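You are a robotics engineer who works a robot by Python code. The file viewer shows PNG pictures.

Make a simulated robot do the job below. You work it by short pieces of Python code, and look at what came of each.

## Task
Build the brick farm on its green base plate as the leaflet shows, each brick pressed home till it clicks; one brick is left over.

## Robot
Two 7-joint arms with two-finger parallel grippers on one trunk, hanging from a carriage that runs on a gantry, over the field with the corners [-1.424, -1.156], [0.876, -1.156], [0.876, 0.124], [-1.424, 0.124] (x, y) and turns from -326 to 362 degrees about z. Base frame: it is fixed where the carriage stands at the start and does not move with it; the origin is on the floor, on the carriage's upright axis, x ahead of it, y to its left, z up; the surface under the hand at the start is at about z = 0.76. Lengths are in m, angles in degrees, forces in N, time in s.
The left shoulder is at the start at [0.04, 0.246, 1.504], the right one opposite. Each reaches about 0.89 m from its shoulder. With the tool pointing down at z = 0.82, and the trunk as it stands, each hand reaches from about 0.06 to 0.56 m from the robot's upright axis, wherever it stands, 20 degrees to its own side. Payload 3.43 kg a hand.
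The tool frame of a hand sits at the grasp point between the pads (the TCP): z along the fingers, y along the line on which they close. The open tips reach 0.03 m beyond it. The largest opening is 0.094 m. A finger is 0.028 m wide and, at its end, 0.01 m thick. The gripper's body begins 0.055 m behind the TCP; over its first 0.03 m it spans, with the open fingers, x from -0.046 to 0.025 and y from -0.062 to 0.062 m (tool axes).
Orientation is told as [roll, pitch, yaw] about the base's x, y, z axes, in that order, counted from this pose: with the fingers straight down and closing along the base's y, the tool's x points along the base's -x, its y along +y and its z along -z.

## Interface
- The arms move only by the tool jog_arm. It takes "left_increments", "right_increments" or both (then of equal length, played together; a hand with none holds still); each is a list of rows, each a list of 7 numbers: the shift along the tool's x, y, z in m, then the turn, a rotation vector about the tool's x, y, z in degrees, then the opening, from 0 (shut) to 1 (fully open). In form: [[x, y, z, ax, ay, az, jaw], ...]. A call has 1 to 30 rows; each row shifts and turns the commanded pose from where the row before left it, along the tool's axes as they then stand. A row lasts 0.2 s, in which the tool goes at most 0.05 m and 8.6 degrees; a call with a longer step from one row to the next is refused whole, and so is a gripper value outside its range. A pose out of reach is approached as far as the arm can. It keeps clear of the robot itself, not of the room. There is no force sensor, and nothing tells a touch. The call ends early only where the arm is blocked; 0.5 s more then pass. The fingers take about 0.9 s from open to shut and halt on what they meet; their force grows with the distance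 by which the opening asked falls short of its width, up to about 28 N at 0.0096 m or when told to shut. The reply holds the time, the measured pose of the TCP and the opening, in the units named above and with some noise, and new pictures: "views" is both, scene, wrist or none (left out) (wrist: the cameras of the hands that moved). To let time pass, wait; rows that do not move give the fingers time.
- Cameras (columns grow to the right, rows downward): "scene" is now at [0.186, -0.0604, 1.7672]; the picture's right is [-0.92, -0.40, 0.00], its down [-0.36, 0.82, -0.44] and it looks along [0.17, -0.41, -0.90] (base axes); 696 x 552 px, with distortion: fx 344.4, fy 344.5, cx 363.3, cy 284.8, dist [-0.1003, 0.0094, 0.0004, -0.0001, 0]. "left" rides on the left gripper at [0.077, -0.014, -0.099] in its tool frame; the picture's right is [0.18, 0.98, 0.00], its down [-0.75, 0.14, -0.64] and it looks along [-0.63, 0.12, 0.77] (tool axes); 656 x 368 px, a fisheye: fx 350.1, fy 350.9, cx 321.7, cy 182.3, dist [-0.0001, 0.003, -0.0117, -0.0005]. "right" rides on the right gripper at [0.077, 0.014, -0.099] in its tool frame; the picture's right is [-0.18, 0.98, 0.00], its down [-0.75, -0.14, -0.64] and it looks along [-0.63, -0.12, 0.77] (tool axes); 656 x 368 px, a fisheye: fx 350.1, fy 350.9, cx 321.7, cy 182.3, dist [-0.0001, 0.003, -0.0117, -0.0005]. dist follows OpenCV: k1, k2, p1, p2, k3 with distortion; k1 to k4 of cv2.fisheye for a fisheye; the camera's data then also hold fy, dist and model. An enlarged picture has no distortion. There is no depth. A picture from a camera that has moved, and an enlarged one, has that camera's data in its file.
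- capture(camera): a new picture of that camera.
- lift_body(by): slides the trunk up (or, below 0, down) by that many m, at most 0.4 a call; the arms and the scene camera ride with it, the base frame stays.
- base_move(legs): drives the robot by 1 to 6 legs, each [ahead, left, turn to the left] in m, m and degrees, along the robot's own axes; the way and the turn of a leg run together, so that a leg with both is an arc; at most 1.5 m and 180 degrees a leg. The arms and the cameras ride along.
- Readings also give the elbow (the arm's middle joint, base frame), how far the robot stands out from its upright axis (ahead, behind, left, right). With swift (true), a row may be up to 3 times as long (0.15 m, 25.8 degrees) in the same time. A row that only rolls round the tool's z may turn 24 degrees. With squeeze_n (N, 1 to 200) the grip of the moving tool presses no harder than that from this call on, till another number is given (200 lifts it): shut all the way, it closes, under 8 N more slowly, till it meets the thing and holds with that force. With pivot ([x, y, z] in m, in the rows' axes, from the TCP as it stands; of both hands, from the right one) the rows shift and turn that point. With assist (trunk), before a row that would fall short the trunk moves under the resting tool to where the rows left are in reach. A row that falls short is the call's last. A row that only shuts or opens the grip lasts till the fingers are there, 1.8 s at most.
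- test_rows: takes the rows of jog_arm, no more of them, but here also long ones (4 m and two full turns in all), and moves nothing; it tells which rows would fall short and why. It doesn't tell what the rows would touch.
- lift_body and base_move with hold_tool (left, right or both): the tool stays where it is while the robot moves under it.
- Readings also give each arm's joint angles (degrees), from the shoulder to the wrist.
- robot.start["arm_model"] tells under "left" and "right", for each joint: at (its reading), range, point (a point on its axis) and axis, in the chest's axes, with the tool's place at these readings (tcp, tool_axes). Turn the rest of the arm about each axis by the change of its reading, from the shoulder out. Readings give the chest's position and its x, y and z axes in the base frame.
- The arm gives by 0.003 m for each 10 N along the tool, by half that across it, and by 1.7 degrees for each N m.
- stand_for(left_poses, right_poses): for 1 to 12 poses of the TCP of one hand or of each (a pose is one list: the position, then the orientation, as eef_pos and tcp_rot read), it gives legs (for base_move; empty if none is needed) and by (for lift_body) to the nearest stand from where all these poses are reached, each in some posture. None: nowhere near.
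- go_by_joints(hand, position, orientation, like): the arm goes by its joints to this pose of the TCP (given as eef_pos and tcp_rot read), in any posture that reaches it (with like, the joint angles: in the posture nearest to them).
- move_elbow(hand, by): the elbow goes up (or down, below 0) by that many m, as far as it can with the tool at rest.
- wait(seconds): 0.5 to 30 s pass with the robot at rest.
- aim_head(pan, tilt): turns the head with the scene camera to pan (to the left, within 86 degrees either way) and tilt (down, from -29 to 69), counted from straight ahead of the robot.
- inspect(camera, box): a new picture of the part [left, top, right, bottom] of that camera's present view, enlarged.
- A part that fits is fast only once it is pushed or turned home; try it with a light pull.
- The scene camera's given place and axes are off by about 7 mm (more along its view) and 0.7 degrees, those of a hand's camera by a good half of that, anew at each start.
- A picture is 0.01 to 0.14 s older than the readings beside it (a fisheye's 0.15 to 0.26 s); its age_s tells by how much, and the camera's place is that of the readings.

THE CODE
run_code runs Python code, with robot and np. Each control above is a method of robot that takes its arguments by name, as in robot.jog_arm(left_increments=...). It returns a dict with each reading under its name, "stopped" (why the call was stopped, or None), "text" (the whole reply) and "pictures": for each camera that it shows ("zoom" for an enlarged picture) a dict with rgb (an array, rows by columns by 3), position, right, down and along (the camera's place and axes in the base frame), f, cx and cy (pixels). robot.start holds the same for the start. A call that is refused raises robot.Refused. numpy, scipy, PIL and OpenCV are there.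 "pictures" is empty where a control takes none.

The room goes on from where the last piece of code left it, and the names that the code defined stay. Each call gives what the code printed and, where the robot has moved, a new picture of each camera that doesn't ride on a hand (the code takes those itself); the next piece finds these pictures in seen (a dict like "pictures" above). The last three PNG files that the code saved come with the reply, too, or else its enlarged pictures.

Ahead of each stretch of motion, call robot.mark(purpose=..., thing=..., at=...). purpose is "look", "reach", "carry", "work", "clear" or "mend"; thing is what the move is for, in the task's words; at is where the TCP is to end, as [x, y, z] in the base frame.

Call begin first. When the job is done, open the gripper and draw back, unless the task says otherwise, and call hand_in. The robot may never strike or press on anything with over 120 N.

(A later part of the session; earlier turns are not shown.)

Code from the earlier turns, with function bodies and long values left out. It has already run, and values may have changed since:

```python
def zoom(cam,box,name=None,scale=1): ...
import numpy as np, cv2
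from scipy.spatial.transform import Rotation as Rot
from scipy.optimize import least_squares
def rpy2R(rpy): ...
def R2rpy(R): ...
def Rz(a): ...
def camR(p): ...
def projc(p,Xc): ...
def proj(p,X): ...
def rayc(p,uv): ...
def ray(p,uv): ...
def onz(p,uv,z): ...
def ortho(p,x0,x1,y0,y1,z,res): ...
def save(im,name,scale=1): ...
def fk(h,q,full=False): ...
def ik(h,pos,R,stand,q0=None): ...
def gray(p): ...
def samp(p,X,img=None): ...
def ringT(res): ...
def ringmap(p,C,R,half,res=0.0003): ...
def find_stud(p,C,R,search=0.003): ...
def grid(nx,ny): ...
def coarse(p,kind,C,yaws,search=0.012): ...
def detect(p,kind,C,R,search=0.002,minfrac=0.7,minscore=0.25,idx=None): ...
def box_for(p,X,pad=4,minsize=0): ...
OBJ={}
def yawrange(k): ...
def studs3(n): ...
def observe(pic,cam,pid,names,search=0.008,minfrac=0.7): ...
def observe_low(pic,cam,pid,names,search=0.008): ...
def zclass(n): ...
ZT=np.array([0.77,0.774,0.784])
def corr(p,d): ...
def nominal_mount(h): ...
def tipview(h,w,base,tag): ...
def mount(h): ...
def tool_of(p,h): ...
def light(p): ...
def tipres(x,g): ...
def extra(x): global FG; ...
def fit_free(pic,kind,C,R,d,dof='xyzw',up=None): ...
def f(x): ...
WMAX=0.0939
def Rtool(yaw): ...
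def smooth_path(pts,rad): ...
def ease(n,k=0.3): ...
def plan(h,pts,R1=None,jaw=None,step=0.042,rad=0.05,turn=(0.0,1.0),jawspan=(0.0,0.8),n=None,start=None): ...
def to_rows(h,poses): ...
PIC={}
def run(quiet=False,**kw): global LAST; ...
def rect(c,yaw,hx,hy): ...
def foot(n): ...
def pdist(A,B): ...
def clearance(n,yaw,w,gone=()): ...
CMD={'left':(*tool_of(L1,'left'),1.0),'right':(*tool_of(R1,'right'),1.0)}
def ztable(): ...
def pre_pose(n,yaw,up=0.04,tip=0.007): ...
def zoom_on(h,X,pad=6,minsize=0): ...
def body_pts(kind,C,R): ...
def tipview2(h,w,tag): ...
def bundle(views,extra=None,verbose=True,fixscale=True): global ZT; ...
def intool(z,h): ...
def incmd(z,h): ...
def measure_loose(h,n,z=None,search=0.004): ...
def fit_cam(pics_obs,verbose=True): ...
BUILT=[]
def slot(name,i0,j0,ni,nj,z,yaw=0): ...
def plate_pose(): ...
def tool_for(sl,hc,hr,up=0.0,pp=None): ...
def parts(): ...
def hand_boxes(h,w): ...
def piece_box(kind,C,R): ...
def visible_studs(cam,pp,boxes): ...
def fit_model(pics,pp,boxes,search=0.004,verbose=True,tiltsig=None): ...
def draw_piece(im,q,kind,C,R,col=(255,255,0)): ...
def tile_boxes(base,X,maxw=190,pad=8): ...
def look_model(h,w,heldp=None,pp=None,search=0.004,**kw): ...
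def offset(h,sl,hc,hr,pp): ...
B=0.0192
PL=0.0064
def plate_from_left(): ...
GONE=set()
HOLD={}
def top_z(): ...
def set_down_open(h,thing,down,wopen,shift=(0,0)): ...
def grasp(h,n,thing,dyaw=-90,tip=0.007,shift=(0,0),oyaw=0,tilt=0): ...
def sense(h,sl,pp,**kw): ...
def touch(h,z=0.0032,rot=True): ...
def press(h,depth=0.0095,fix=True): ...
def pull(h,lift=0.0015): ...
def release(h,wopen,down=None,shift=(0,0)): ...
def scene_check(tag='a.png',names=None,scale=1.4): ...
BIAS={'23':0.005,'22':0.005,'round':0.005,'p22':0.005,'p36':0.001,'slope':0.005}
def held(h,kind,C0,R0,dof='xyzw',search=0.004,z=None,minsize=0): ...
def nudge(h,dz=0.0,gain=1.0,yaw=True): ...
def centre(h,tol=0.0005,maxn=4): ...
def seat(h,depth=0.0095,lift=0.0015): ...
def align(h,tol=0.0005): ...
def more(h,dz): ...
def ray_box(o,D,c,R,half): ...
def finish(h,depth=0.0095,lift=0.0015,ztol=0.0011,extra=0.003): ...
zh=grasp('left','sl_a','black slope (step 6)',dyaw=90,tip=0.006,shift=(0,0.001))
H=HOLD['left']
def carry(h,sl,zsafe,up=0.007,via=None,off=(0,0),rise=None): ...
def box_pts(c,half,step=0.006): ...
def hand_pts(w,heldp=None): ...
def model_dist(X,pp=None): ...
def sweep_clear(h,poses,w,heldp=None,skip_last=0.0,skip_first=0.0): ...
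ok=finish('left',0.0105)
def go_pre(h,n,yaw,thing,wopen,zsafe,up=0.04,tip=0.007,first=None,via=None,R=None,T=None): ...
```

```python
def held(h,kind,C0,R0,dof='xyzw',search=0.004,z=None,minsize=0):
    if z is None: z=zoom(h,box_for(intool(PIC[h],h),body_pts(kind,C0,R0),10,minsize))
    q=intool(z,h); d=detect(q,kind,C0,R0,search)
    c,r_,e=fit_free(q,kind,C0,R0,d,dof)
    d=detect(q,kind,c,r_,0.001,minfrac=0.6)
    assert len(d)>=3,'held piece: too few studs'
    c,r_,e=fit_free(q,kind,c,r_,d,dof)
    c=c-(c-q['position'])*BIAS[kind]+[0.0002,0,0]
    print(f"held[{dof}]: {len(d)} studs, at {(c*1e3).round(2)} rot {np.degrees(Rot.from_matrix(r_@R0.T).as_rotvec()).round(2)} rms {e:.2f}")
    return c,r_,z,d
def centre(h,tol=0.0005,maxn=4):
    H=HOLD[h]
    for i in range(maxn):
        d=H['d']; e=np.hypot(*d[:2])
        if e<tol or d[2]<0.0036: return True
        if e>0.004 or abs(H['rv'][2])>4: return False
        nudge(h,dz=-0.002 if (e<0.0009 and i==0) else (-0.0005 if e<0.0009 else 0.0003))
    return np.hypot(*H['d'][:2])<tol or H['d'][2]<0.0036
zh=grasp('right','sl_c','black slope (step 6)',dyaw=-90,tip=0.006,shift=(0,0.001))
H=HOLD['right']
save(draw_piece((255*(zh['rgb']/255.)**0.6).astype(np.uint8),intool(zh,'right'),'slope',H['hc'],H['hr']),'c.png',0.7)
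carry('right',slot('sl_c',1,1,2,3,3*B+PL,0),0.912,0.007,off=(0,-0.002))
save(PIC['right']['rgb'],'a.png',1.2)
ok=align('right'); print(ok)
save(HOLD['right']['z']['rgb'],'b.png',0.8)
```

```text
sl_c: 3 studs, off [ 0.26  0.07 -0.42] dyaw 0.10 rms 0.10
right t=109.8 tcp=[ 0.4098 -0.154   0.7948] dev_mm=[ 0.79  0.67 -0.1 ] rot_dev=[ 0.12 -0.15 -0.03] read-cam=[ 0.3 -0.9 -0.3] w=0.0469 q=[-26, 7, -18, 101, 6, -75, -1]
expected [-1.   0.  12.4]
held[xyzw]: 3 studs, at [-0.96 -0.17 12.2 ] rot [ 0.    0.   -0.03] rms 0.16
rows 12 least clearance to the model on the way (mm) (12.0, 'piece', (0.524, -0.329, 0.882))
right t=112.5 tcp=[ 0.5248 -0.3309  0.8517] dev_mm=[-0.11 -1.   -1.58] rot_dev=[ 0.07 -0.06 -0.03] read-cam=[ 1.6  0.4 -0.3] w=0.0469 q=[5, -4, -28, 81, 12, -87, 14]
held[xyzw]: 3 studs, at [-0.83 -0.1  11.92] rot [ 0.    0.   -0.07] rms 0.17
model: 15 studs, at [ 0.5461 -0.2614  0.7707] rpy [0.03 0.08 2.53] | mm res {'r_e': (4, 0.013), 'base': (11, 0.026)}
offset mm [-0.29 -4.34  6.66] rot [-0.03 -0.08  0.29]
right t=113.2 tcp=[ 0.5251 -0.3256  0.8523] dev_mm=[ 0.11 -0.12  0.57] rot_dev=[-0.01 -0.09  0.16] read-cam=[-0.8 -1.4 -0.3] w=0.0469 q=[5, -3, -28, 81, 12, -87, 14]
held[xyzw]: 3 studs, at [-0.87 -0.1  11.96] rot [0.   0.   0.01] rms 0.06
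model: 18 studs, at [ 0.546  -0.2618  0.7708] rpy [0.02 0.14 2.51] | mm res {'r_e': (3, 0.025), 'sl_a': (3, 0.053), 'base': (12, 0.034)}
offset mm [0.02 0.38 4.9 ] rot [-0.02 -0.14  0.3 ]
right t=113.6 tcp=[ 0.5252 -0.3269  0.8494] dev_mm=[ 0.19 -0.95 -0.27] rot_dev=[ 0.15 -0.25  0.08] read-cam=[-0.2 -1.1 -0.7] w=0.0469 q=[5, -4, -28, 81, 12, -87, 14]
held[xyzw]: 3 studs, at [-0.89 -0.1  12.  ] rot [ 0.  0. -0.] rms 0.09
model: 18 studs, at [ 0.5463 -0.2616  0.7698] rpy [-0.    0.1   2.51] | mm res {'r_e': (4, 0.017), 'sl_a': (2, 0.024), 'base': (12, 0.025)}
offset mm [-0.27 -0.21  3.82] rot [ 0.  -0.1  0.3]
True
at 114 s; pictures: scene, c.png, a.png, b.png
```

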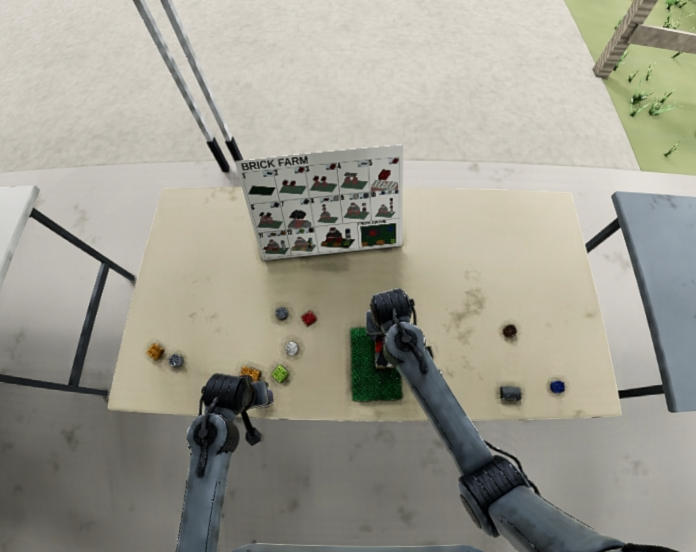

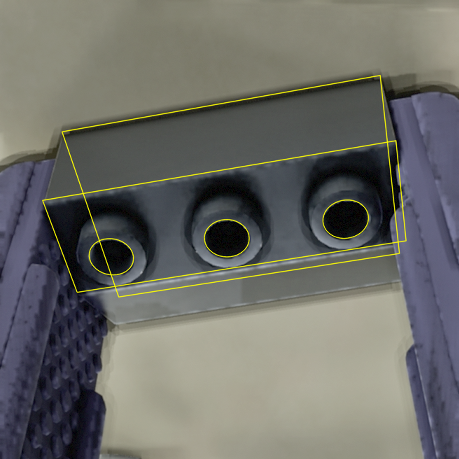

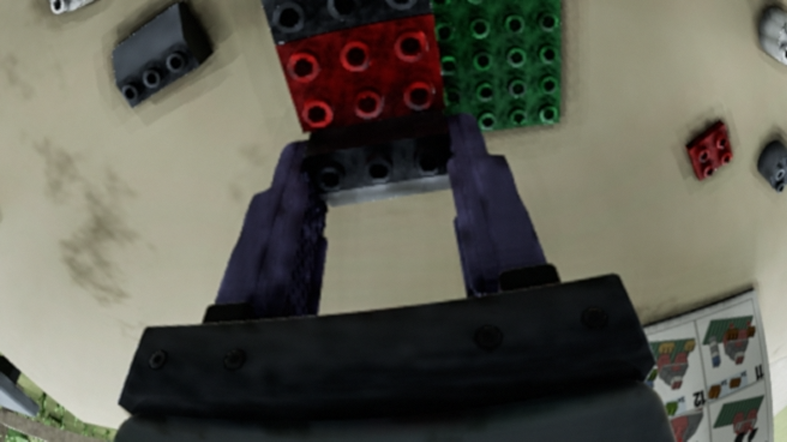

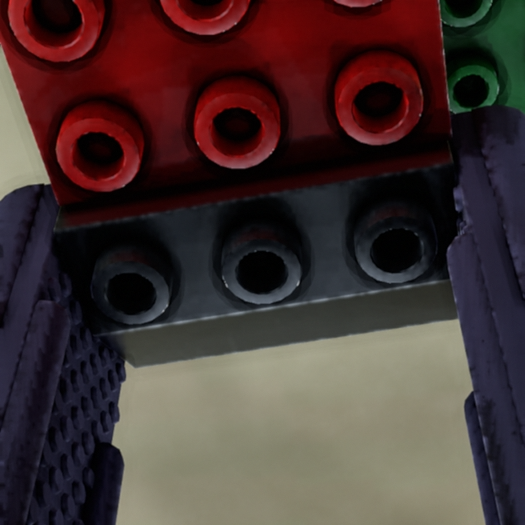

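```python
ok=finish('right',0.0105); print(ok); save(HOLD['right']['z']['rgb'],'b.png',0.7)
if ok:
    release('right',0.062,shift=(-0.001,0))
    yw=OBJ['sl_b']['yaw']+90-360; print(yw,clearance('sl_b',yw,0.062,GONE))
    go_pre('right','sl_b',yw,'black slope (step 7)',0.062,0.905)
    save(PIC['right']['rgb'],'a.png',1.2)
```

```text
right t=114.7 tcp=[ 0.5243 -0.327   0.8461] dev_mm=[-0.98 -1.29  9.94] rot_dev=[-0.03 -0.06  0.11] read-cam=[ 0.9 -2.1 -1.4] w=0.0469 q=[5, -4, -28, 80, 12, -86, 14]
held[xyzw]: 3 studs, at [-0.85 -0.1  11.92] rot [ 0.    0.   -0.01] rms 0.04
model: 18 studs, at [ 0.546  -0.2614  0.7604] rpy [0.12 0.09 2.65] | mm res {'r_e': (3, 0.014), 'sl_a': (3, 0.047), 'base': (12, 0.036)}
offset mm [ 0.14  0.02 -0.04] rot [-0.12 -0.09  0.17]
right t=115.6 tcp=[ 0.5254 -0.325   0.8459] dev_mm=[ 0.1   0.73 -1.77] rot_dev=[-0.07 -0.08  0.21] read-cam=[-0.5  0.4 -1. ] w=0.0469 q=[5, -3, -28, 81, 12, -86, 14]
held[xyzw]: 3 studs, at [-0.83 -0.09 11.89] rot [ 0.    0.   -0.01] rms 0.10
model: 18 studs, at [ 0.546  -0.2614  0.7719] rpy [0.11 0.15 2.68] | mm res {'r_e': (3, 0.019), 'sl_a': (3, 0.042), 'base': (12, 0.028)}
offset mm [ 0.1   0.04 -0.1 ] rot [-0.11 -0.15  0.15]
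True
right t=116.4 tcp=[ 0.5233 -0.3251  0.8461] dev_mm=[-0.96  0.56  0.77] rot_dev=[-0.18 -0.09  0.15] read-cam=[ 0.3 -0.5 -0.6] w=0.0616 q=[5, -3, -28, 80, 12, -86, 14]
model: 24 studs, at [ 0.5454 -0.2615  0.77  ] rpy [0.16 0.06 2.65] | mm res {'r_e': (8, 0.034), 'sl_a': (3, 0.054), 'sl_c': (3, 0.052), 'base': (10, 0.033)}
plate {'C': array([ 0.54539872, -0.26152375,  0.7700737 ]), 'yaw': 2.654549689488152}
-76.02148058240198 (14.4, 'base')
rows 7 least clearance (mm) (6.0, 'finger', (0.523, -0.325, 0.865))
right t=118.2 tcp=[ 0.4182 -0.2859  0.8362] dev_mm=[-0.98 -0.41 -0.08] rot_dev=[0.   0.03 0.23] read-cam=[ 0.1 -0.4 -0.5] w=0.0616 q=[-7, 2, -14, 93, 4, -85, -3]
at 118 s; pictures: scene, b.png, a.png
```

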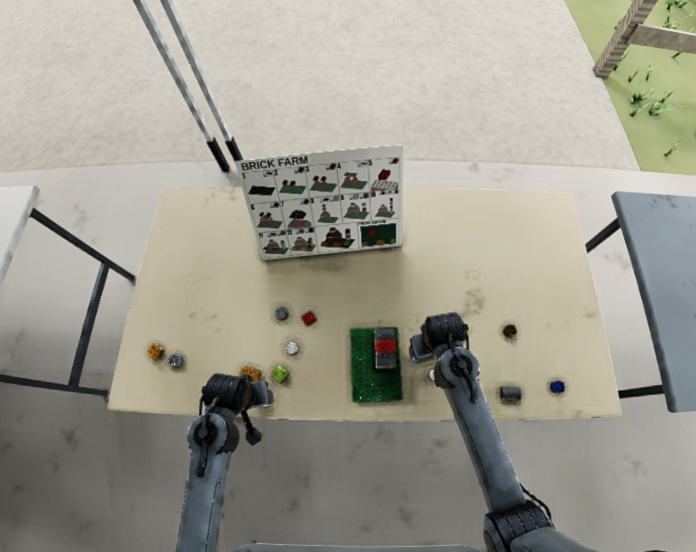

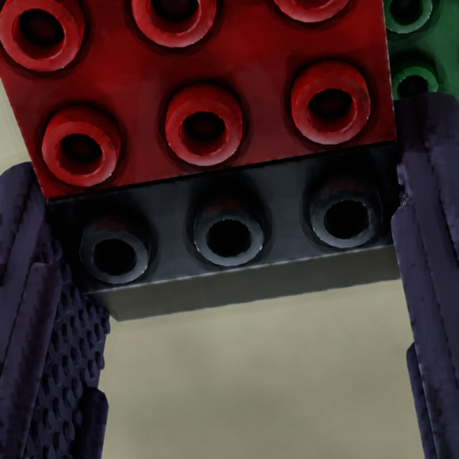

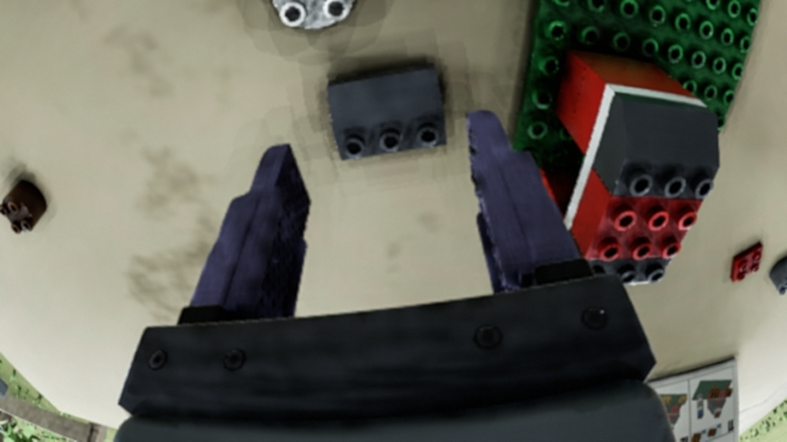

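```python
z=zoom('right',[440,30,610,240]); save((255*(z['rgb']/255.)**0.7),'c.png',1.3)
zh=grasp('right','sl_b','black slope (step 7)',dyaw=90,tip=0.006,shift=(0,0.001))
carry('right',slot('sl_b',4,1,2,3,4*B+PL,180),0.915,0.007,rise=0.912)
ok=align('right'); print(ok)
save(HOLD['right']['z']['rgb'],'b.png',0.8)
```

```text
sl_b: 3 studs, off [ 1.5   0.81 -0.86] dyaw -0.34 rms 0.05
right t=120.4 tcp=[ 0.4189 -0.2845  0.7937] dev_mm=[-1.93  1.12 -0.72] rot_dev=[0.07 0.05 0.06] read-cam=[ 2.7 -0.2  0.3] w=0.0469 q=[-6, 1, -14, 84, 4, -79, -3]
expected [ 1.  -0.  12.4]
held[xyzw]: 3 studs, at [ 0.78 -0.1  10.65] rot [0.   0.   0.04] rms 0.04
rows 10 least clearance to the model on the way (mm) (23.0, 'body', (0.421, -0.286, 0.801))
right t=122.5 tcp=[ 0.5237 -0.2804  0.8704] dev_mm=[ 1.44 -1.01 -0.5 ] rot_dev=[ 0.19 -0.09  0.18] read-cam=[-0.2  0.6 -0.7] w=0.0469 q=[-1, 1, -32, 93, 12, -91, 18]
held[xyzw]: 3 studs, at [ 0.78 -0.1  10.67] rot [ 0.    0.   -0.01] rms 0.13
model: 17 studs, at [ 0.5442 -0.2611  0.7692] rpy [-0.28  0.53  2.51] | mm res {'base': (17, 0.096)}
offset mm [ 0.56 -0.86  7.58] rot [ 0.28 -0.53  0.15]
right t=123.1 tcp=[ 0.5219 -0.2792  0.8691] dev_mm=[ 0.16 -0.64  0.61] rot_dev=[0.19 0.05 0.15] read-cam=[ 2.3 -0.1 -0.4] w=0.0469 q=[-2, 1, -32, 92, 12, -91, 18]
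held[xyzw]: 3 studs, at [ 0.78 -0.1  10.67] rot [0. 0. 0.] rms 0.13
model: 17 studs, at [ 0.5437 -0.261   0.7701] rpy [-0.39  0.6   2.49] | mm res {'base': (17, 0.077)}
offset mm [ 0.44 -0.29  4.1 ] rot [ 0.39 -0.6   0.18]
right t=123.7 tcp=[ 0.5223 -0.2784  0.8673] dev_mm=[ 1.06 -0.11  0.19] rot_dev=[ 0.19 -0.04  0.14] read-cam=[ 0.6 -1.5  0.9] w=0.0469 q=[-2, 1, -32, 92, 12, -91, 18]
held[xyzw]: 3 studs, at [ 0.79 -0.1  10.66] rot [0. 0. 0.] rms 0.14
model: 21 studs, at [ 0.5442 -0.2608  0.7694] rpy [-0.33  0.18  2.62] | mm res {'base': (18, 0.091), 'sl_c': (3, 0.046)}
offset mm [0.   0.04 3.68] rot [ 0.33 -0.18  0.04]
True
at 124 s; pictures: scene, c.png, b.png
```

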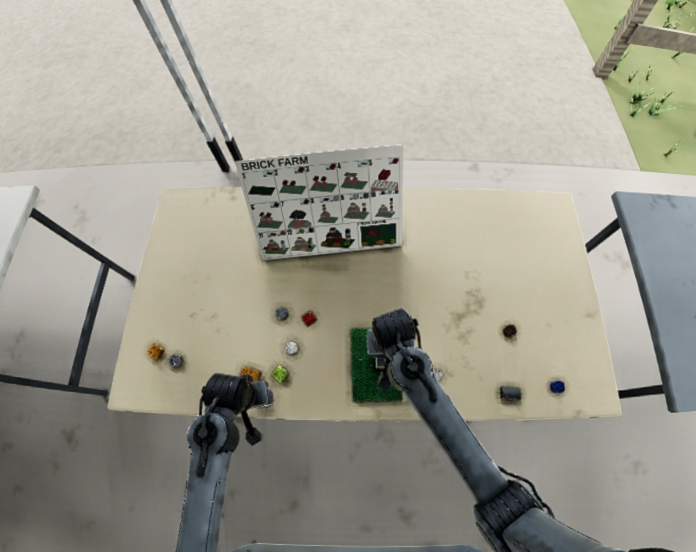

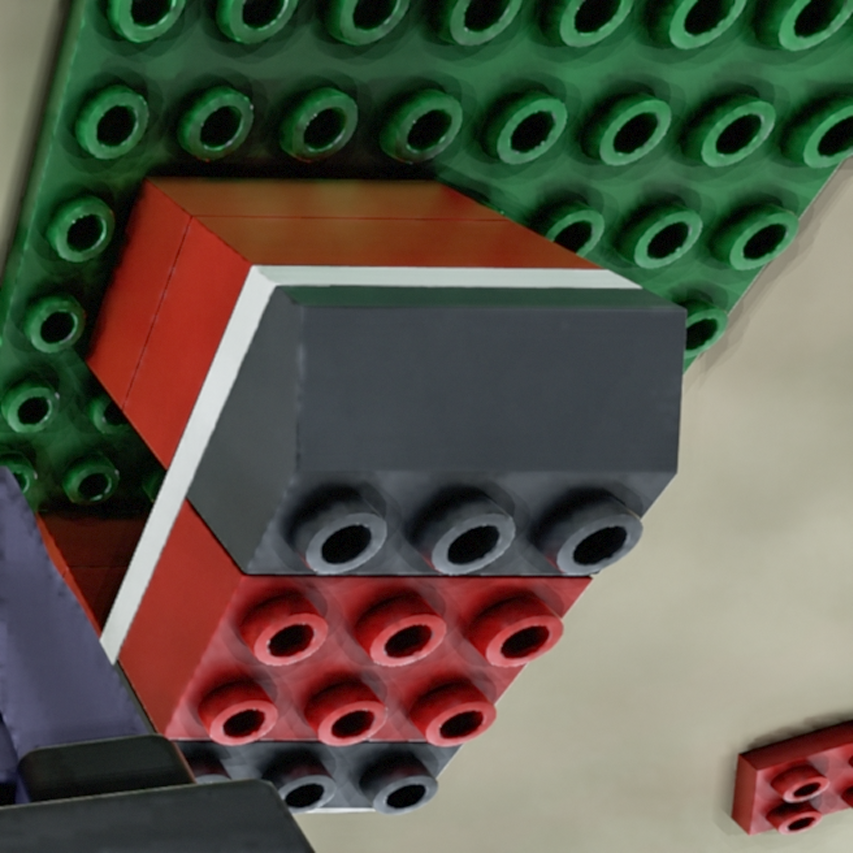

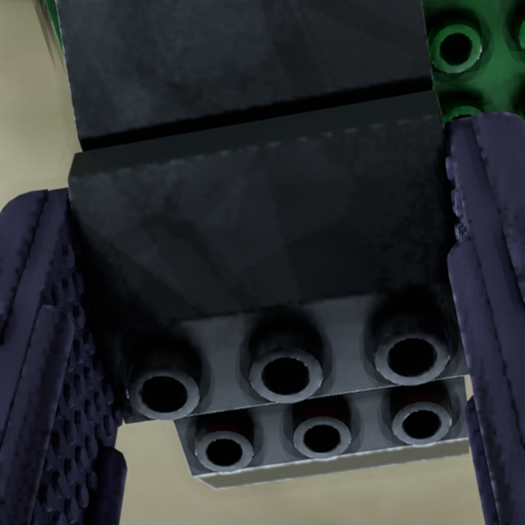

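```python
TILT=[np.zeros(2)]
def fit_model(pics,pp,boxes,search=0.004,verbose=True,tiltsig=None,tilt0=(0,0)):
    Cb,Rb=pp; vis=visible_studs(pics[0]['position'],pp,boxes)
    for it,se in enumerate((search,0.0012)):
        obs=[]
        for ip,q in enumerate(pics):
            for n,L in vis:
                X=Cb+Rb@L; v=q['position']-X
                if v[2]/np.linalg.norm(v)<0.42: continue
                o=find_stud(q,X,Rb,se)
                if o and o['frac']>0.8 and o['score']>0.3 and 0.0025<o['rad']<0.0034: obs.append((ip,n,L,o['uv'],q['f']/np.linalg.norm(v)*1e-3))
        if len(obs)<5: raise RuntimeError('too few studs: %d'%len(obs))
        I=np.array([o[0] for o in obs]); L=np.array([o[2] for o in obs]); uv=np.array([o[3] for o in obs]); ppm=np.array([o[4] for o in obs])
        sig=np.hypot(0.15,0.025*ppm)
        def pose(x): return Cb+x[:3]*1e-3,Rot.from_rotvec(np.radians(x[3:])).as_matrix()@Rb
        def f(x):
            c,r=pose(x); X=c+L@r.T; e=np.zeros((len(L),2))
            for ip,q in enumerate(pics): e[I==ip]=proj(q,X[I==ip])-uv[I==ip]
            e=(e/sig[:,None]).ravel(); e=np.sign(e)*2*np.sqrt(np.log1p((e/2)**2))
            return np.r_[e,(r[:2,2]-tilt0)/np.radians(tiltsig or 3)]
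        def f0(x):
            c,r=pose(x); X=c+L@r.T; e=np.zeros((len(L),2))
            for ip,q in enumerate(pics): e[I==ip]=proj(q,X[I==ip])-uv[I==ip]
            return np.r_[(e/sig[:,None]).ravel(),(r[:2,2]-tilt0)/np.radians(tiltsig or 3)]
        s=least_squares(f0,np.zeros(6),loss='soft_l1',f_scale=2.0); s=least_squares(f,s.x); e=f0(s.x); Cb,Rb=pose(s.x)
    e=e[:-2].reshape(-1,2)*sig[:,None]/ppm[:,None]
    if verbose:
        nm=np.array([o[1] for o in obs])
        print('model:',len(obs),'studs, at',Cb.round(4),'rpy',Rot.from_matrix(Rb).as_euler('xyz',degrees=True).round(2),'| mm res',{n:(int((nm==n).sum()),round(float(np.sqrt((e[nm==n]**2).mean())),3)) for n in dict.fromkeys(nm.tolist())})
    return (Cb,Rb),obs
_look=look_model
def look_model(h,w,heldp=None,pp=None,search=0.004,**kw):
    Rm=tool_of(PIC[h],h)[1]; n=CMD[h][1]@Rm.T@np.array([0,0,1.])
    kw.setdefault('tiltsig',0.08); kw.setdefault('tilt0',n[:2])
    return _look(h,w,heldp,pp,search,**kw)
sense('right',H['sl'],H['pp'])
ok=finish('right',0.0105); print(ok); save(HOLD['right']['z']['rgb'],'b.png',0.7)
if ok:
    release('right',0.062,shift=(-0.001,0))
    yw=OBJ['sl_d']['yaw']-90; print(yw,clearance('sl_d',yw,0.062,GONE))
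    go_pre('right','sl_d',yw,'black slope (step 7)',0.062,0.925)
    scene_check('a.png',scale=1.0)
```

```text
held[xyzw]: 3 studs, at [ 0.78 -0.1  10.66] rot [0.   0.   0.01] rms 0.14
model: 21 studs, at [ 0.5441 -0.2608  0.7694] rpy [-0.15  0.19  2.62] | mm res {'base': (19, 0.085), 'sl_c': (2, 0.023)}
offset mm [2.000e-02 4.823e+01 2.299e+01] rot [   0.3     0.23 -179.96]
right t=125.0 tcp=[ 0.5263 -0.3293  0.8635] dev_mm=[ 2.85 -2.87 10.98] rot_dev=[ 0.05 -0.06  0.17] read-cam=[-0.8 -0.2 -0.2] w=0.0469 q=[5, -3, -28, 83, 10, -89, 16]
held[xyzw]: 3 studs, at [ 0.75 -0.09 10.66] rot [ 0.    0.   -0.06] rms 0.03
model: 11 studs, at [ 0.5442 -0.261   0.758 ] rpy [-0.13  0.13  2.63] | mm res {'base': (11, 0.027)}
offset mm [  0.05 -47.87   0.43] rot [ 0.13 -0.13  0.09]
right t=125.9 tcp=[ 0.5235 -0.3274  0.8675] dev_mm=[ 0.09 -0.92  1.18] rot_dev=[0.19 0.02 0.16] read-cam=[-0.6 -0.3 -3.6] w=0.0469 q=[5, -3, -28, 84, 10, -90, 15]
held[xyzw]: 3 studs, at [ 0.76 -0.09 10.63] rot [ 0.    0.   -0.02] rms 0.01
model: 11 studs, at [ 0.5442 -0.261   0.7717] rpy [-0.21  0.08  2.62] | mm res {'base': (11, 0.031)}
offset mm [  0.06 -47.89   0.53] rot [ 0.21 -0.08  0.13]
True
right t=126.7 tcp=[ 0.5214 -0.3253  0.8646] dev_mm=[-0.99  1.14  0.57] rot_dev=[ 0.11 -0.05  0.15] read-cam=[-0.3 -1.7 -1. ] w=0.062 q=[5, -3, -28, 84, 10, -89, 15]
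model: 11 studs, at [ 0.543  -0.2608  0.7691] rpy [-0.19  0.1   2.64] | mm res {'base': (11, 0.031)}
plate {'C': array([ 0.54304209, -0.2607825 ,  0.7700737 ]), 'yaw': 2.639314822929287}
-94.52956586165021 (67.3, 'bluer')
rows 15 least clearance (mm) (11.2, 'finger', (0.522, -0.326, 0.873))
right t=130.1 tcp=[ 0.1929 -0.1827  0.8348] dev_mm=[ 1.08  1.   -1.45] rot_dev=[0.22 0.05 0.17] read-cam=[ 0.1 -0.   1.4] w=0.062 q=[-17, -10, 29, 103, 4, -84, -30]
model: 42 studs, at [ 0.5415 -0.2605  0.7707] rpy [-0.02 -0.01  2.81] | mm res {'base': (42, 0.043)}
  base 42 [-0. -0.]
at 130 s; pictures: scene, b.png, a.png
```

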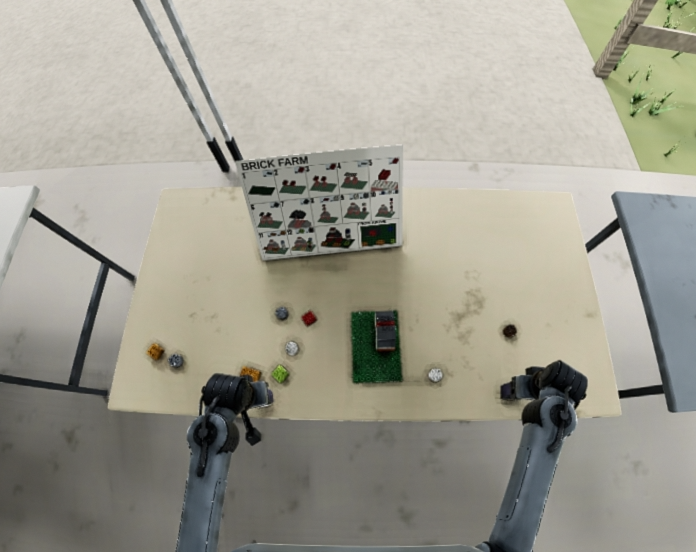

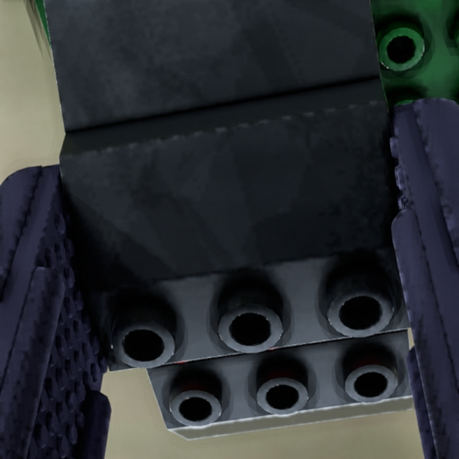

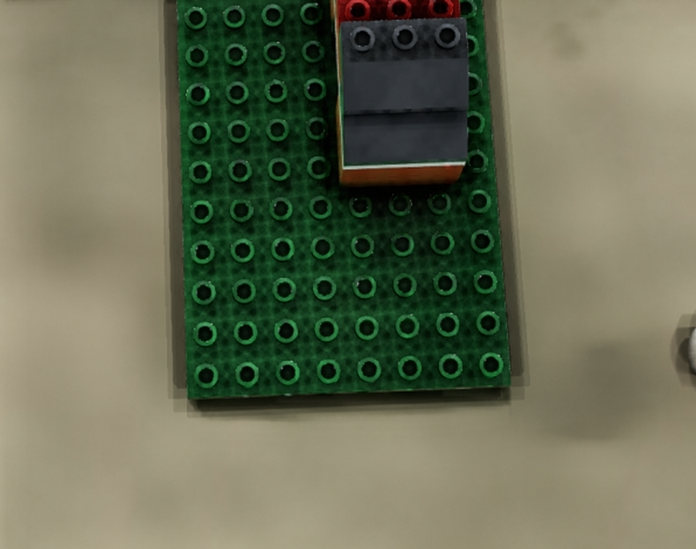

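```python
C=OBJ['base']['C']+Rz(2.7)@[0,-0.048,0]; OBJ['base']=dict(C=C,yaw=2.75)
print([ (p['name'],(p['c']*1e3).round(1).tolist(),p['yaw']) for p in BUILT])
pp=scene_check('a.png',scale=1.3)
print('from its start',((pp[0][:2]-[0.5387,-0.2665])*1e3).round(1))
_press=press
def press(h,depth=0.0095,fix=True):
    H_=HOLD[h]; assert np.hypot(*H_['d'][:2])<0.0015 and H_['d'][2]<0.006 and np.abs(H_['rv']).max()<3,'not lined up'
    return _press(h,depth,fix)
_nudge=nudge
def nudge(h,dz=0.0,gain=1.0,yaw=True):
    H_=HOLD[h]; assert np.hypot(*H_['d'][:2])<0.006 and abs(dz)<0.008 and abs(H_['rv'][2])<5,'correction too large'
    return _nudge(h,dz,gain,yaw)
del H
# side view from the left hand, where it waits
PIC['left']=robot.capture(camera='left')['pictures']['left']; save(PIC['left']['rgb'],'b.png',1.2)
```

```text
[('r_d', [-24.0, -64.0, 19.2], 0), ('r_b', [-24.0, 0.0, 19.2], 0), ('r_c', [-24.0, -64.0, 38.4], 0), ('r_a', [-24.0, 0.0, 38.4], 0), ('wp', [-24.0, -32.0, 44.8], 0), ('r_e', [-24.0, -32.0, 64.0], 0), ('sl_a', [-24.0, 0.0, 64.0], 180), ('sl_c', [-24.0, -64.0, 64.0], 0), ('sl_b', [-24.0, -16.0, 83.2], 180)]
model: 72 studs, at [ 0.5439 -0.3086  0.7704] rpy [0.02 0.09 2.81] | mm res {'base': (66, 0.048), 'sl_c': (3, 0.019), 'sl_b': (3, 0.025)}
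  base 66 [-0.    0.01]
  sl_c 3 [ 0.02 -0.  ]
  sl_b 3 [ 0.01 -0.  ]
from its start [  5.2 -42.1]
at 130 s; pictures: a.png, b.png
```

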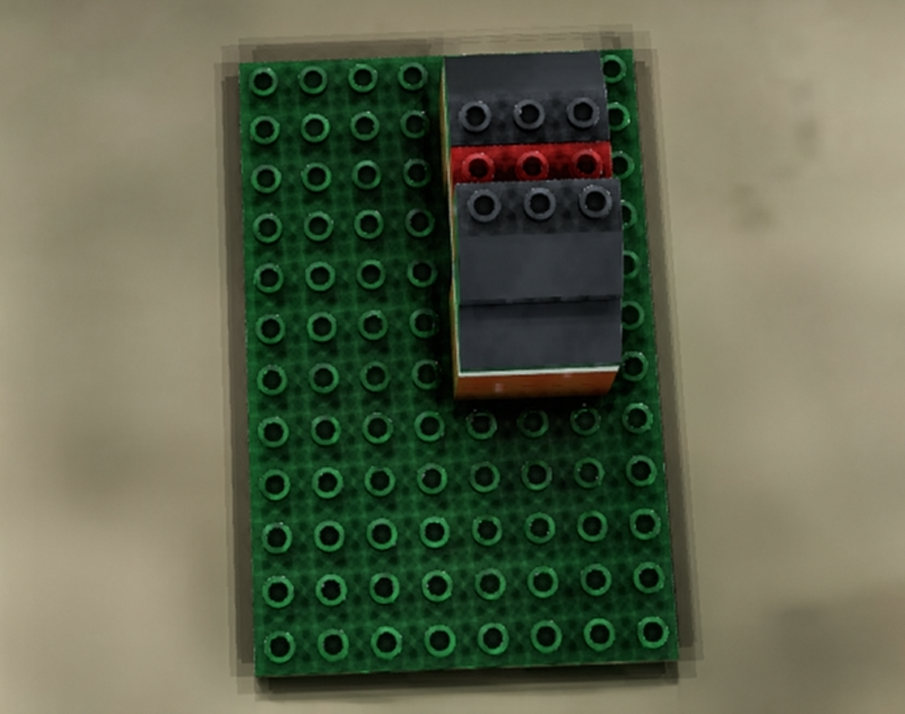

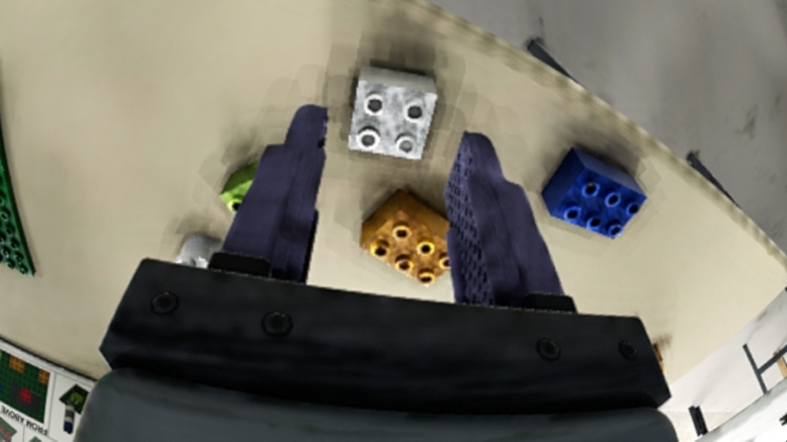

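```python
OBJ['base']=dict(C=np.array([0.5445,-0.3088,ZT[0]]),yaw=2.75)
zh=grasp('right','sl_d','black slope (step 7)',dyaw=-90,tip=0.0065,shift=(0,0.001))
carry('right',slot('sl_d',2,1,2,3,4*B+PL,0),0.93,0.007,off=(0,-0.002),rise=0.89)
save(PIC['right']['rgb'],'a.png',1.2)
ok=align('right'); print(ok)
save(HOLD['right']['z']['rgb'],'b.png',0.8)
```

```text
sl_d: 3 studs, off [ 0.27 -0.99 -1.46] dyaw -0.37 rms 0.19
right t=132.5 tcp=[ 0.1926 -0.184   0.7951] dev_mm=[ 0.43 -0.34  0.81] rot_dev=[ 0.27 -0.03  0.07] read-cam=[ 1.4  0.6 -1. ] w=0.0467 q=[-14, -10, 30, 95, 8, -78, -34]
expected [-1.   0.  12.9]
held[xyzw]: 3 studs, at [ 0.2  -0.19 12.41] rot [ 0.   0.  -0.2] rms 0.07
rows 18 least clearance to the model on the way (mm) (14.2, 'piece', (0.523, -0.36, 0.903))
right t=136.2 tcp=[ 0.5228 -0.3597  0.8738] dev_mm=[-0.3   0.4   1.09] rot_dev=[-0.01 -0.21 -0.07] read-cam=[ 1.4 -1.  -1.3] w=0.0467 q=[9, -5, -26, 79, 14, -89, 10]
held[xyzw]: 3 studs, at [ 0.2  -0.2  12.31] rot [0.   0.   0.12] rms 0.12
model: 15 studs, at [ 0.5454 -0.3087  0.7685] rpy [0.05 0.14 2.89] | mm res {'sl_b': (3, 0.013), 'base': (12, 0.024)}
offset mm [-1.24 -1.97  8.67] rot [-0.05 -0.14 -0.26]
right t=136.8 tcp=[ 0.5235 -0.3585  0.8706] dev_mm=[-0.76 -0.43  1.53] rot_dev=[ 0.04 -0.04 -0.16] read-cam=[ 0.5  0.9 -2.3] w=0.0467 q=[9, -5, -26, 79, 14, -89, 10]
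held[xyzw]: 3 studs, at [ 0.32 -0.17 12.18] rot [ 0.    0.   -0.01] rms 0.10
model: 15 studs, at [ 0.5454 -0.3079  0.7687] rpy [0.08 0.08 2.91] | mm res {'sl_b': (3, 0.019), 'base': (12, 0.037)}
offset mm [ 0.03 -0.55  5.1 ] rot [-0.08 -0.08 -0.28]
right t=137.2 tcp=[ 0.5243 -0.3577  0.869 ] dev_mm=[ 0.11 -0.18  2.15] rot_dev=[-0.07 -0.14  0.  ] read-cam=[-0.6 -0.6 -1.1] w=0.0467 q=[9, -5, -26, 78, 14, -89, 10]
held[xyzw]: 3 studs, at [ 0.23 -0.2  12.25] rot [0.   0.   0.01] rms 0.08
model: 15 studs, at [ 0.5454 -0.3081  0.768 ] rpy [0.03 0.1  2.91] | mm res {'sl_b': (3, 0.037), 'base': (12, 0.029)}
offset mm [0.01 0.   3.37] rot [-0.03 -0.1  -0.29]
True
at 137 s; pictures: scene, a.png, b.png
```

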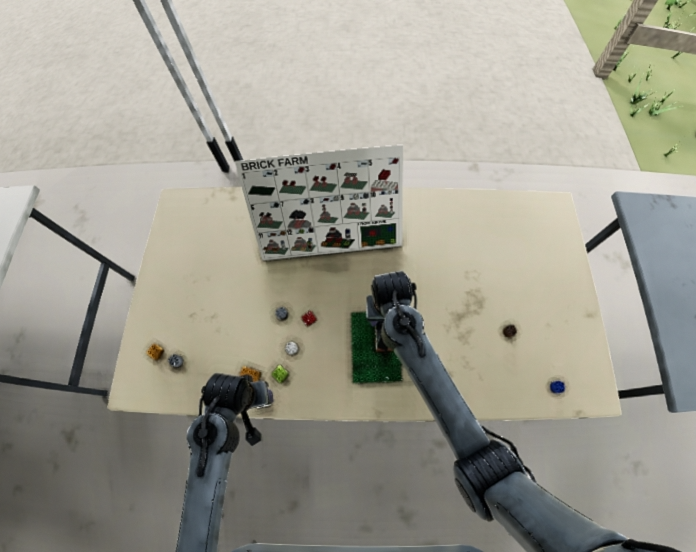

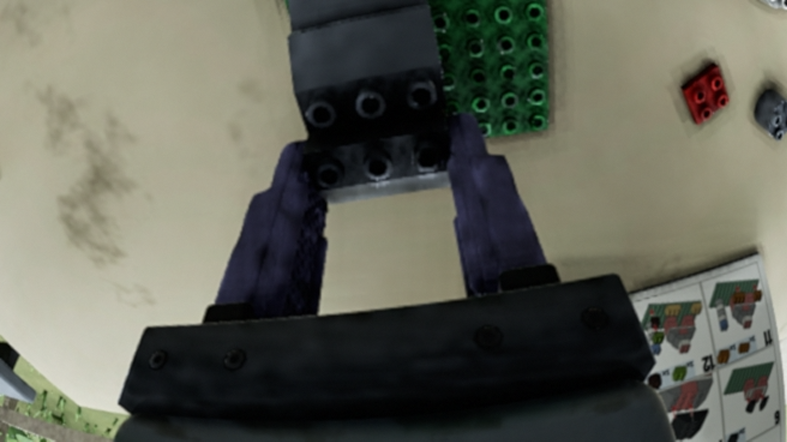

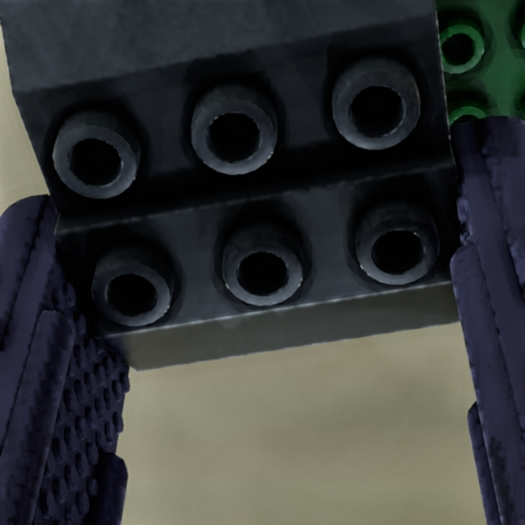

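```python
ok=finish('right',0.0105); print(ok); save(HOLD['right']['z']['rgb'],'b.png',0.7)
if ok:
    Hr=HOLD['right']; pp=Hr['pp']; sh=np.r_[np.array([0.5387,-0.2665])-pp[0][:2],0]; print('shift',sh)
    assert np.linalg.norm(sh)<0.05
    T=CMD['right'][0]+sh
    robot.mark(purpose='mend',thing='green base plate, back to its place',at=T.tolist())
    run(right=plan('right',[T],step=0.008))
    sense('right',Hr['sl'],pp)
    release('right',0.062)
    yw=OBJ['w_b']['yaw']-90; print(yw,clearance('w_b',yw,0.046,GONE))
    go_pre('right','w_b',yw,'white round brick (step 9)',0.046,0.925)
    scene_check('a.png',scale=1.0)
```

```text
right t=138.2 tcp=[ 0.5239 -0.3584  0.8667] dev_mm=[-0.26 -0.88 13.24] rot_dev=[ 0.24 -0.03  0.09] read-cam=[ 0.2  0.9 -2.5] w=0.0467 q=[9, -5, -26, 77, 14, -88, 10]
held[xyzw]: 3 studs, at [ 0.16 -0.19 12.41] rot [ 0.    0.   -0.07] rms 0.14
model: 15 studs, at [ 0.5456 -0.3082  0.7582] rpy [-0.    0.02  2.77] | mm res {'sl_b': (2, 0.016), 'base': (13, 0.049)}
offset mm [ 0.03 -0.1  -0.41] rot [ 0.   -0.02 -0.08]
right t=139.1 tcp=[ 0.5237 -0.3591  0.8668] dev_mm=[-0.48 -1.63 -0.27] rot_dev=[-0.1 -0.1 -0.1] read-cam=[ 0.5  1.  -1.4] w=0.0467 q=[9, -5, -26, 78, 14, -88, 10]
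held[xyzw]: 3 studs, at [ 0.23 -0.1  12.19] rot [ 0.    0.   -0.02] rms 0.22
model: 15 studs, at [ 0.5456 -0.3082  0.7719] rpy [-0.05  0.04  2.77] | mm res {'sl_b': (2, 0.004), 'base': (13, 0.047)}
offset mm [ 0.09 -0.03 -0.27] rot [ 0.05 -0.04 -0.05]
True
shift [-0.00689638  0.04169488  0.        ]
right t=140.8 tcp=[ 0.5162 -0.3169  0.8666] dev_mm=[-1.09 -1.09 -0.46] rot_dev=[-0.02 -0.03 -0.08] read-cam=[ 1.6  1.6 -0.9] w=0.0467 q=[3, -2, -29, 87, 16, -90, 12]
held[xyzw]: 3 studs, at [ 0.15 -0.13 12.3 ] rot [ 0.    0.   -0.01] rms 0.17
Traceback (most recent call last):
  File "code58", line 9, in <module>
    sense('right',Hr['sl'],pp)
    ~~~~~^^^^^^^^^^^^^^^^^^^^^
  File "code55", line 36, in look_model
    return _look(h,w,heldp,pp,search,**kw)
  File "code55", line 13, in fit_model
    if len(obs)<5: raise RuntimeError('too few studs: %d'%len(obs))
                   ^^^^^^^^^^^^^^^^^^^^^^^^^^^^^^^^^^^^^^^^^^^^^^^^
RuntimeError: too few studs: 0
at 141 s; pictures: scene, b.png
```

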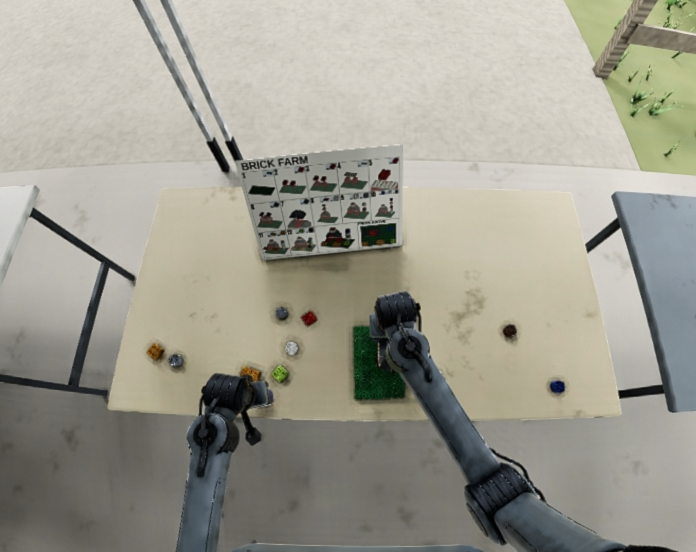

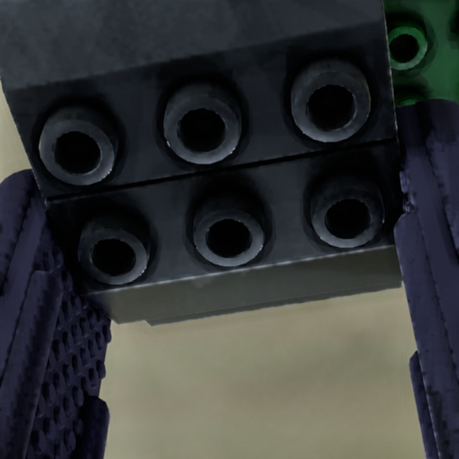

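```python
Hr=HOLD['right']
sense('right',Hr['sl'],(pp[0]+sh,pp[1]))
release('right',0.062)
def go_wait(h,T,yaw,wopen,zsafe,thing):
    P=CMD[h][0]; T=np.array(T,float); pts=[np.array([P[0],P[1],zsafe]),T]
    L=sum(np.linalg.norm(b-a) for a,b in zip([P]+pts[:-1],pts)); u0=min(0.5,0.035/L)
    p=plan(h,pts,Rtool(yaw),wopen/WMAX,turn=(u0,1.0),jawspan=(u0,0.9),rad=0.04)
    cl=sweep_clear(h,p,CMD[h][2]*WMAX); print('rows',len(p),'least clearance (mm)',cl); assert cl[0]>1.0
    robot.mark(purpose='clear',thing=thing,at=T.tolist()); return run(**{h:p})
go_wait('right',[0.30,-0.24,0.90],OBJ['w_b']['yaw']-90,0.046,0.92,'black slope (step 7)')
pp=scene_check('a.png',scale=1.0)
zh=grasp('left','w22','white 2x2 brick (step 8)')
Hl=HOLD['left']
save(draw_piece(zh['rgb'].copy(),intool(zh,'left'),'22',Hl['hc'],Hl['hr']),'b.png',1.0)
```

```text
held[xyzw]: 3 studs, at [ 0.16 -0.13 12.3 ] rot [0. 0. 0.] rms 0.18
model: 15 studs, at [ 0.5387 -0.2666  0.7718] rpy [-0.07  0.04  2.78] | mm res {'sl_b': (2, 0.009), 'base': (13, 0.042)}
offset mm [ 0.05 -0.06 -0.28] rot [ 0.07 -0.04 -0.06]
right t=141.7 tcp=[ 0.5168 -0.3159  0.864 ] dev_mm=[-0.5  -0.06 -0.76] rot_dev=[-0.18 -0.05 -0.05] read-cam=[ 0.5 -0.5 -0.3] w=0.0619 q=[3, -2, -29, 86, 16, -89, 12]
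model: 19 studs, at [ 0.5387 -0.2664  0.7702] rpy [0.16 0.03 2.76] | mm res {'sl_b': (4, 0.054), 'sl_d': (3, 0.05), 'base': (12, 0.044)}
plate {'C': array([ 0.53869754, -0.2663894 ,  0.7700737 ]), 'yaw': 2.7623986161685155}
rows 9 least clearance (mm) (6.4, 'finger', (0.517, -0.316, 0.883))
right t=143.9 tcp=[ 0.299  -0.2399  0.8985] dev_mm=[-1.04  0.09 -1.5 ] rot_dev=[-0.15 -0.16 -0.29] read-cam=[ 0.3 -1.2 -1. ] w=0.0464 q=[-17, -1, 4, 112, 8, -94, -20]
model: 68 studs, at [ 0.5379 -0.2664  0.7707] rpy [0.01 0.1  2.65] | mm res {'base': (62, 0.059), 'sl_b': (3, 0.055), 'sl_d': (3, 0.032)}
  base 62 [-0.    0.01]
  sl_b 3 [-0.01 -0.06]
  sl_d 3 [0.03 0.04]
w22: 4 studs, off [ 1.11 -1.39  0.75] dyaw -0.13 rms 0.18
left t=146.0 tcp=[ 0.8352 -0.1628  0.7966] dev_mm=[ 0.94  0.46 -0.42] rot_dev=[0.05 0.07 0.2 ] read-cam=[-0.   0.4 -0.4] w=0.0305 q=[-27, 1, 2, 102, -9, -75, 21]
expected [ 0.   0.  13.4]
held[xyzw]: 4 studs, at [ 0.89 -0.09 13.6 ] rot [0.   0.   0.06] rms 0.87
at 146 s; pictures: scene, a.png, b.png
```

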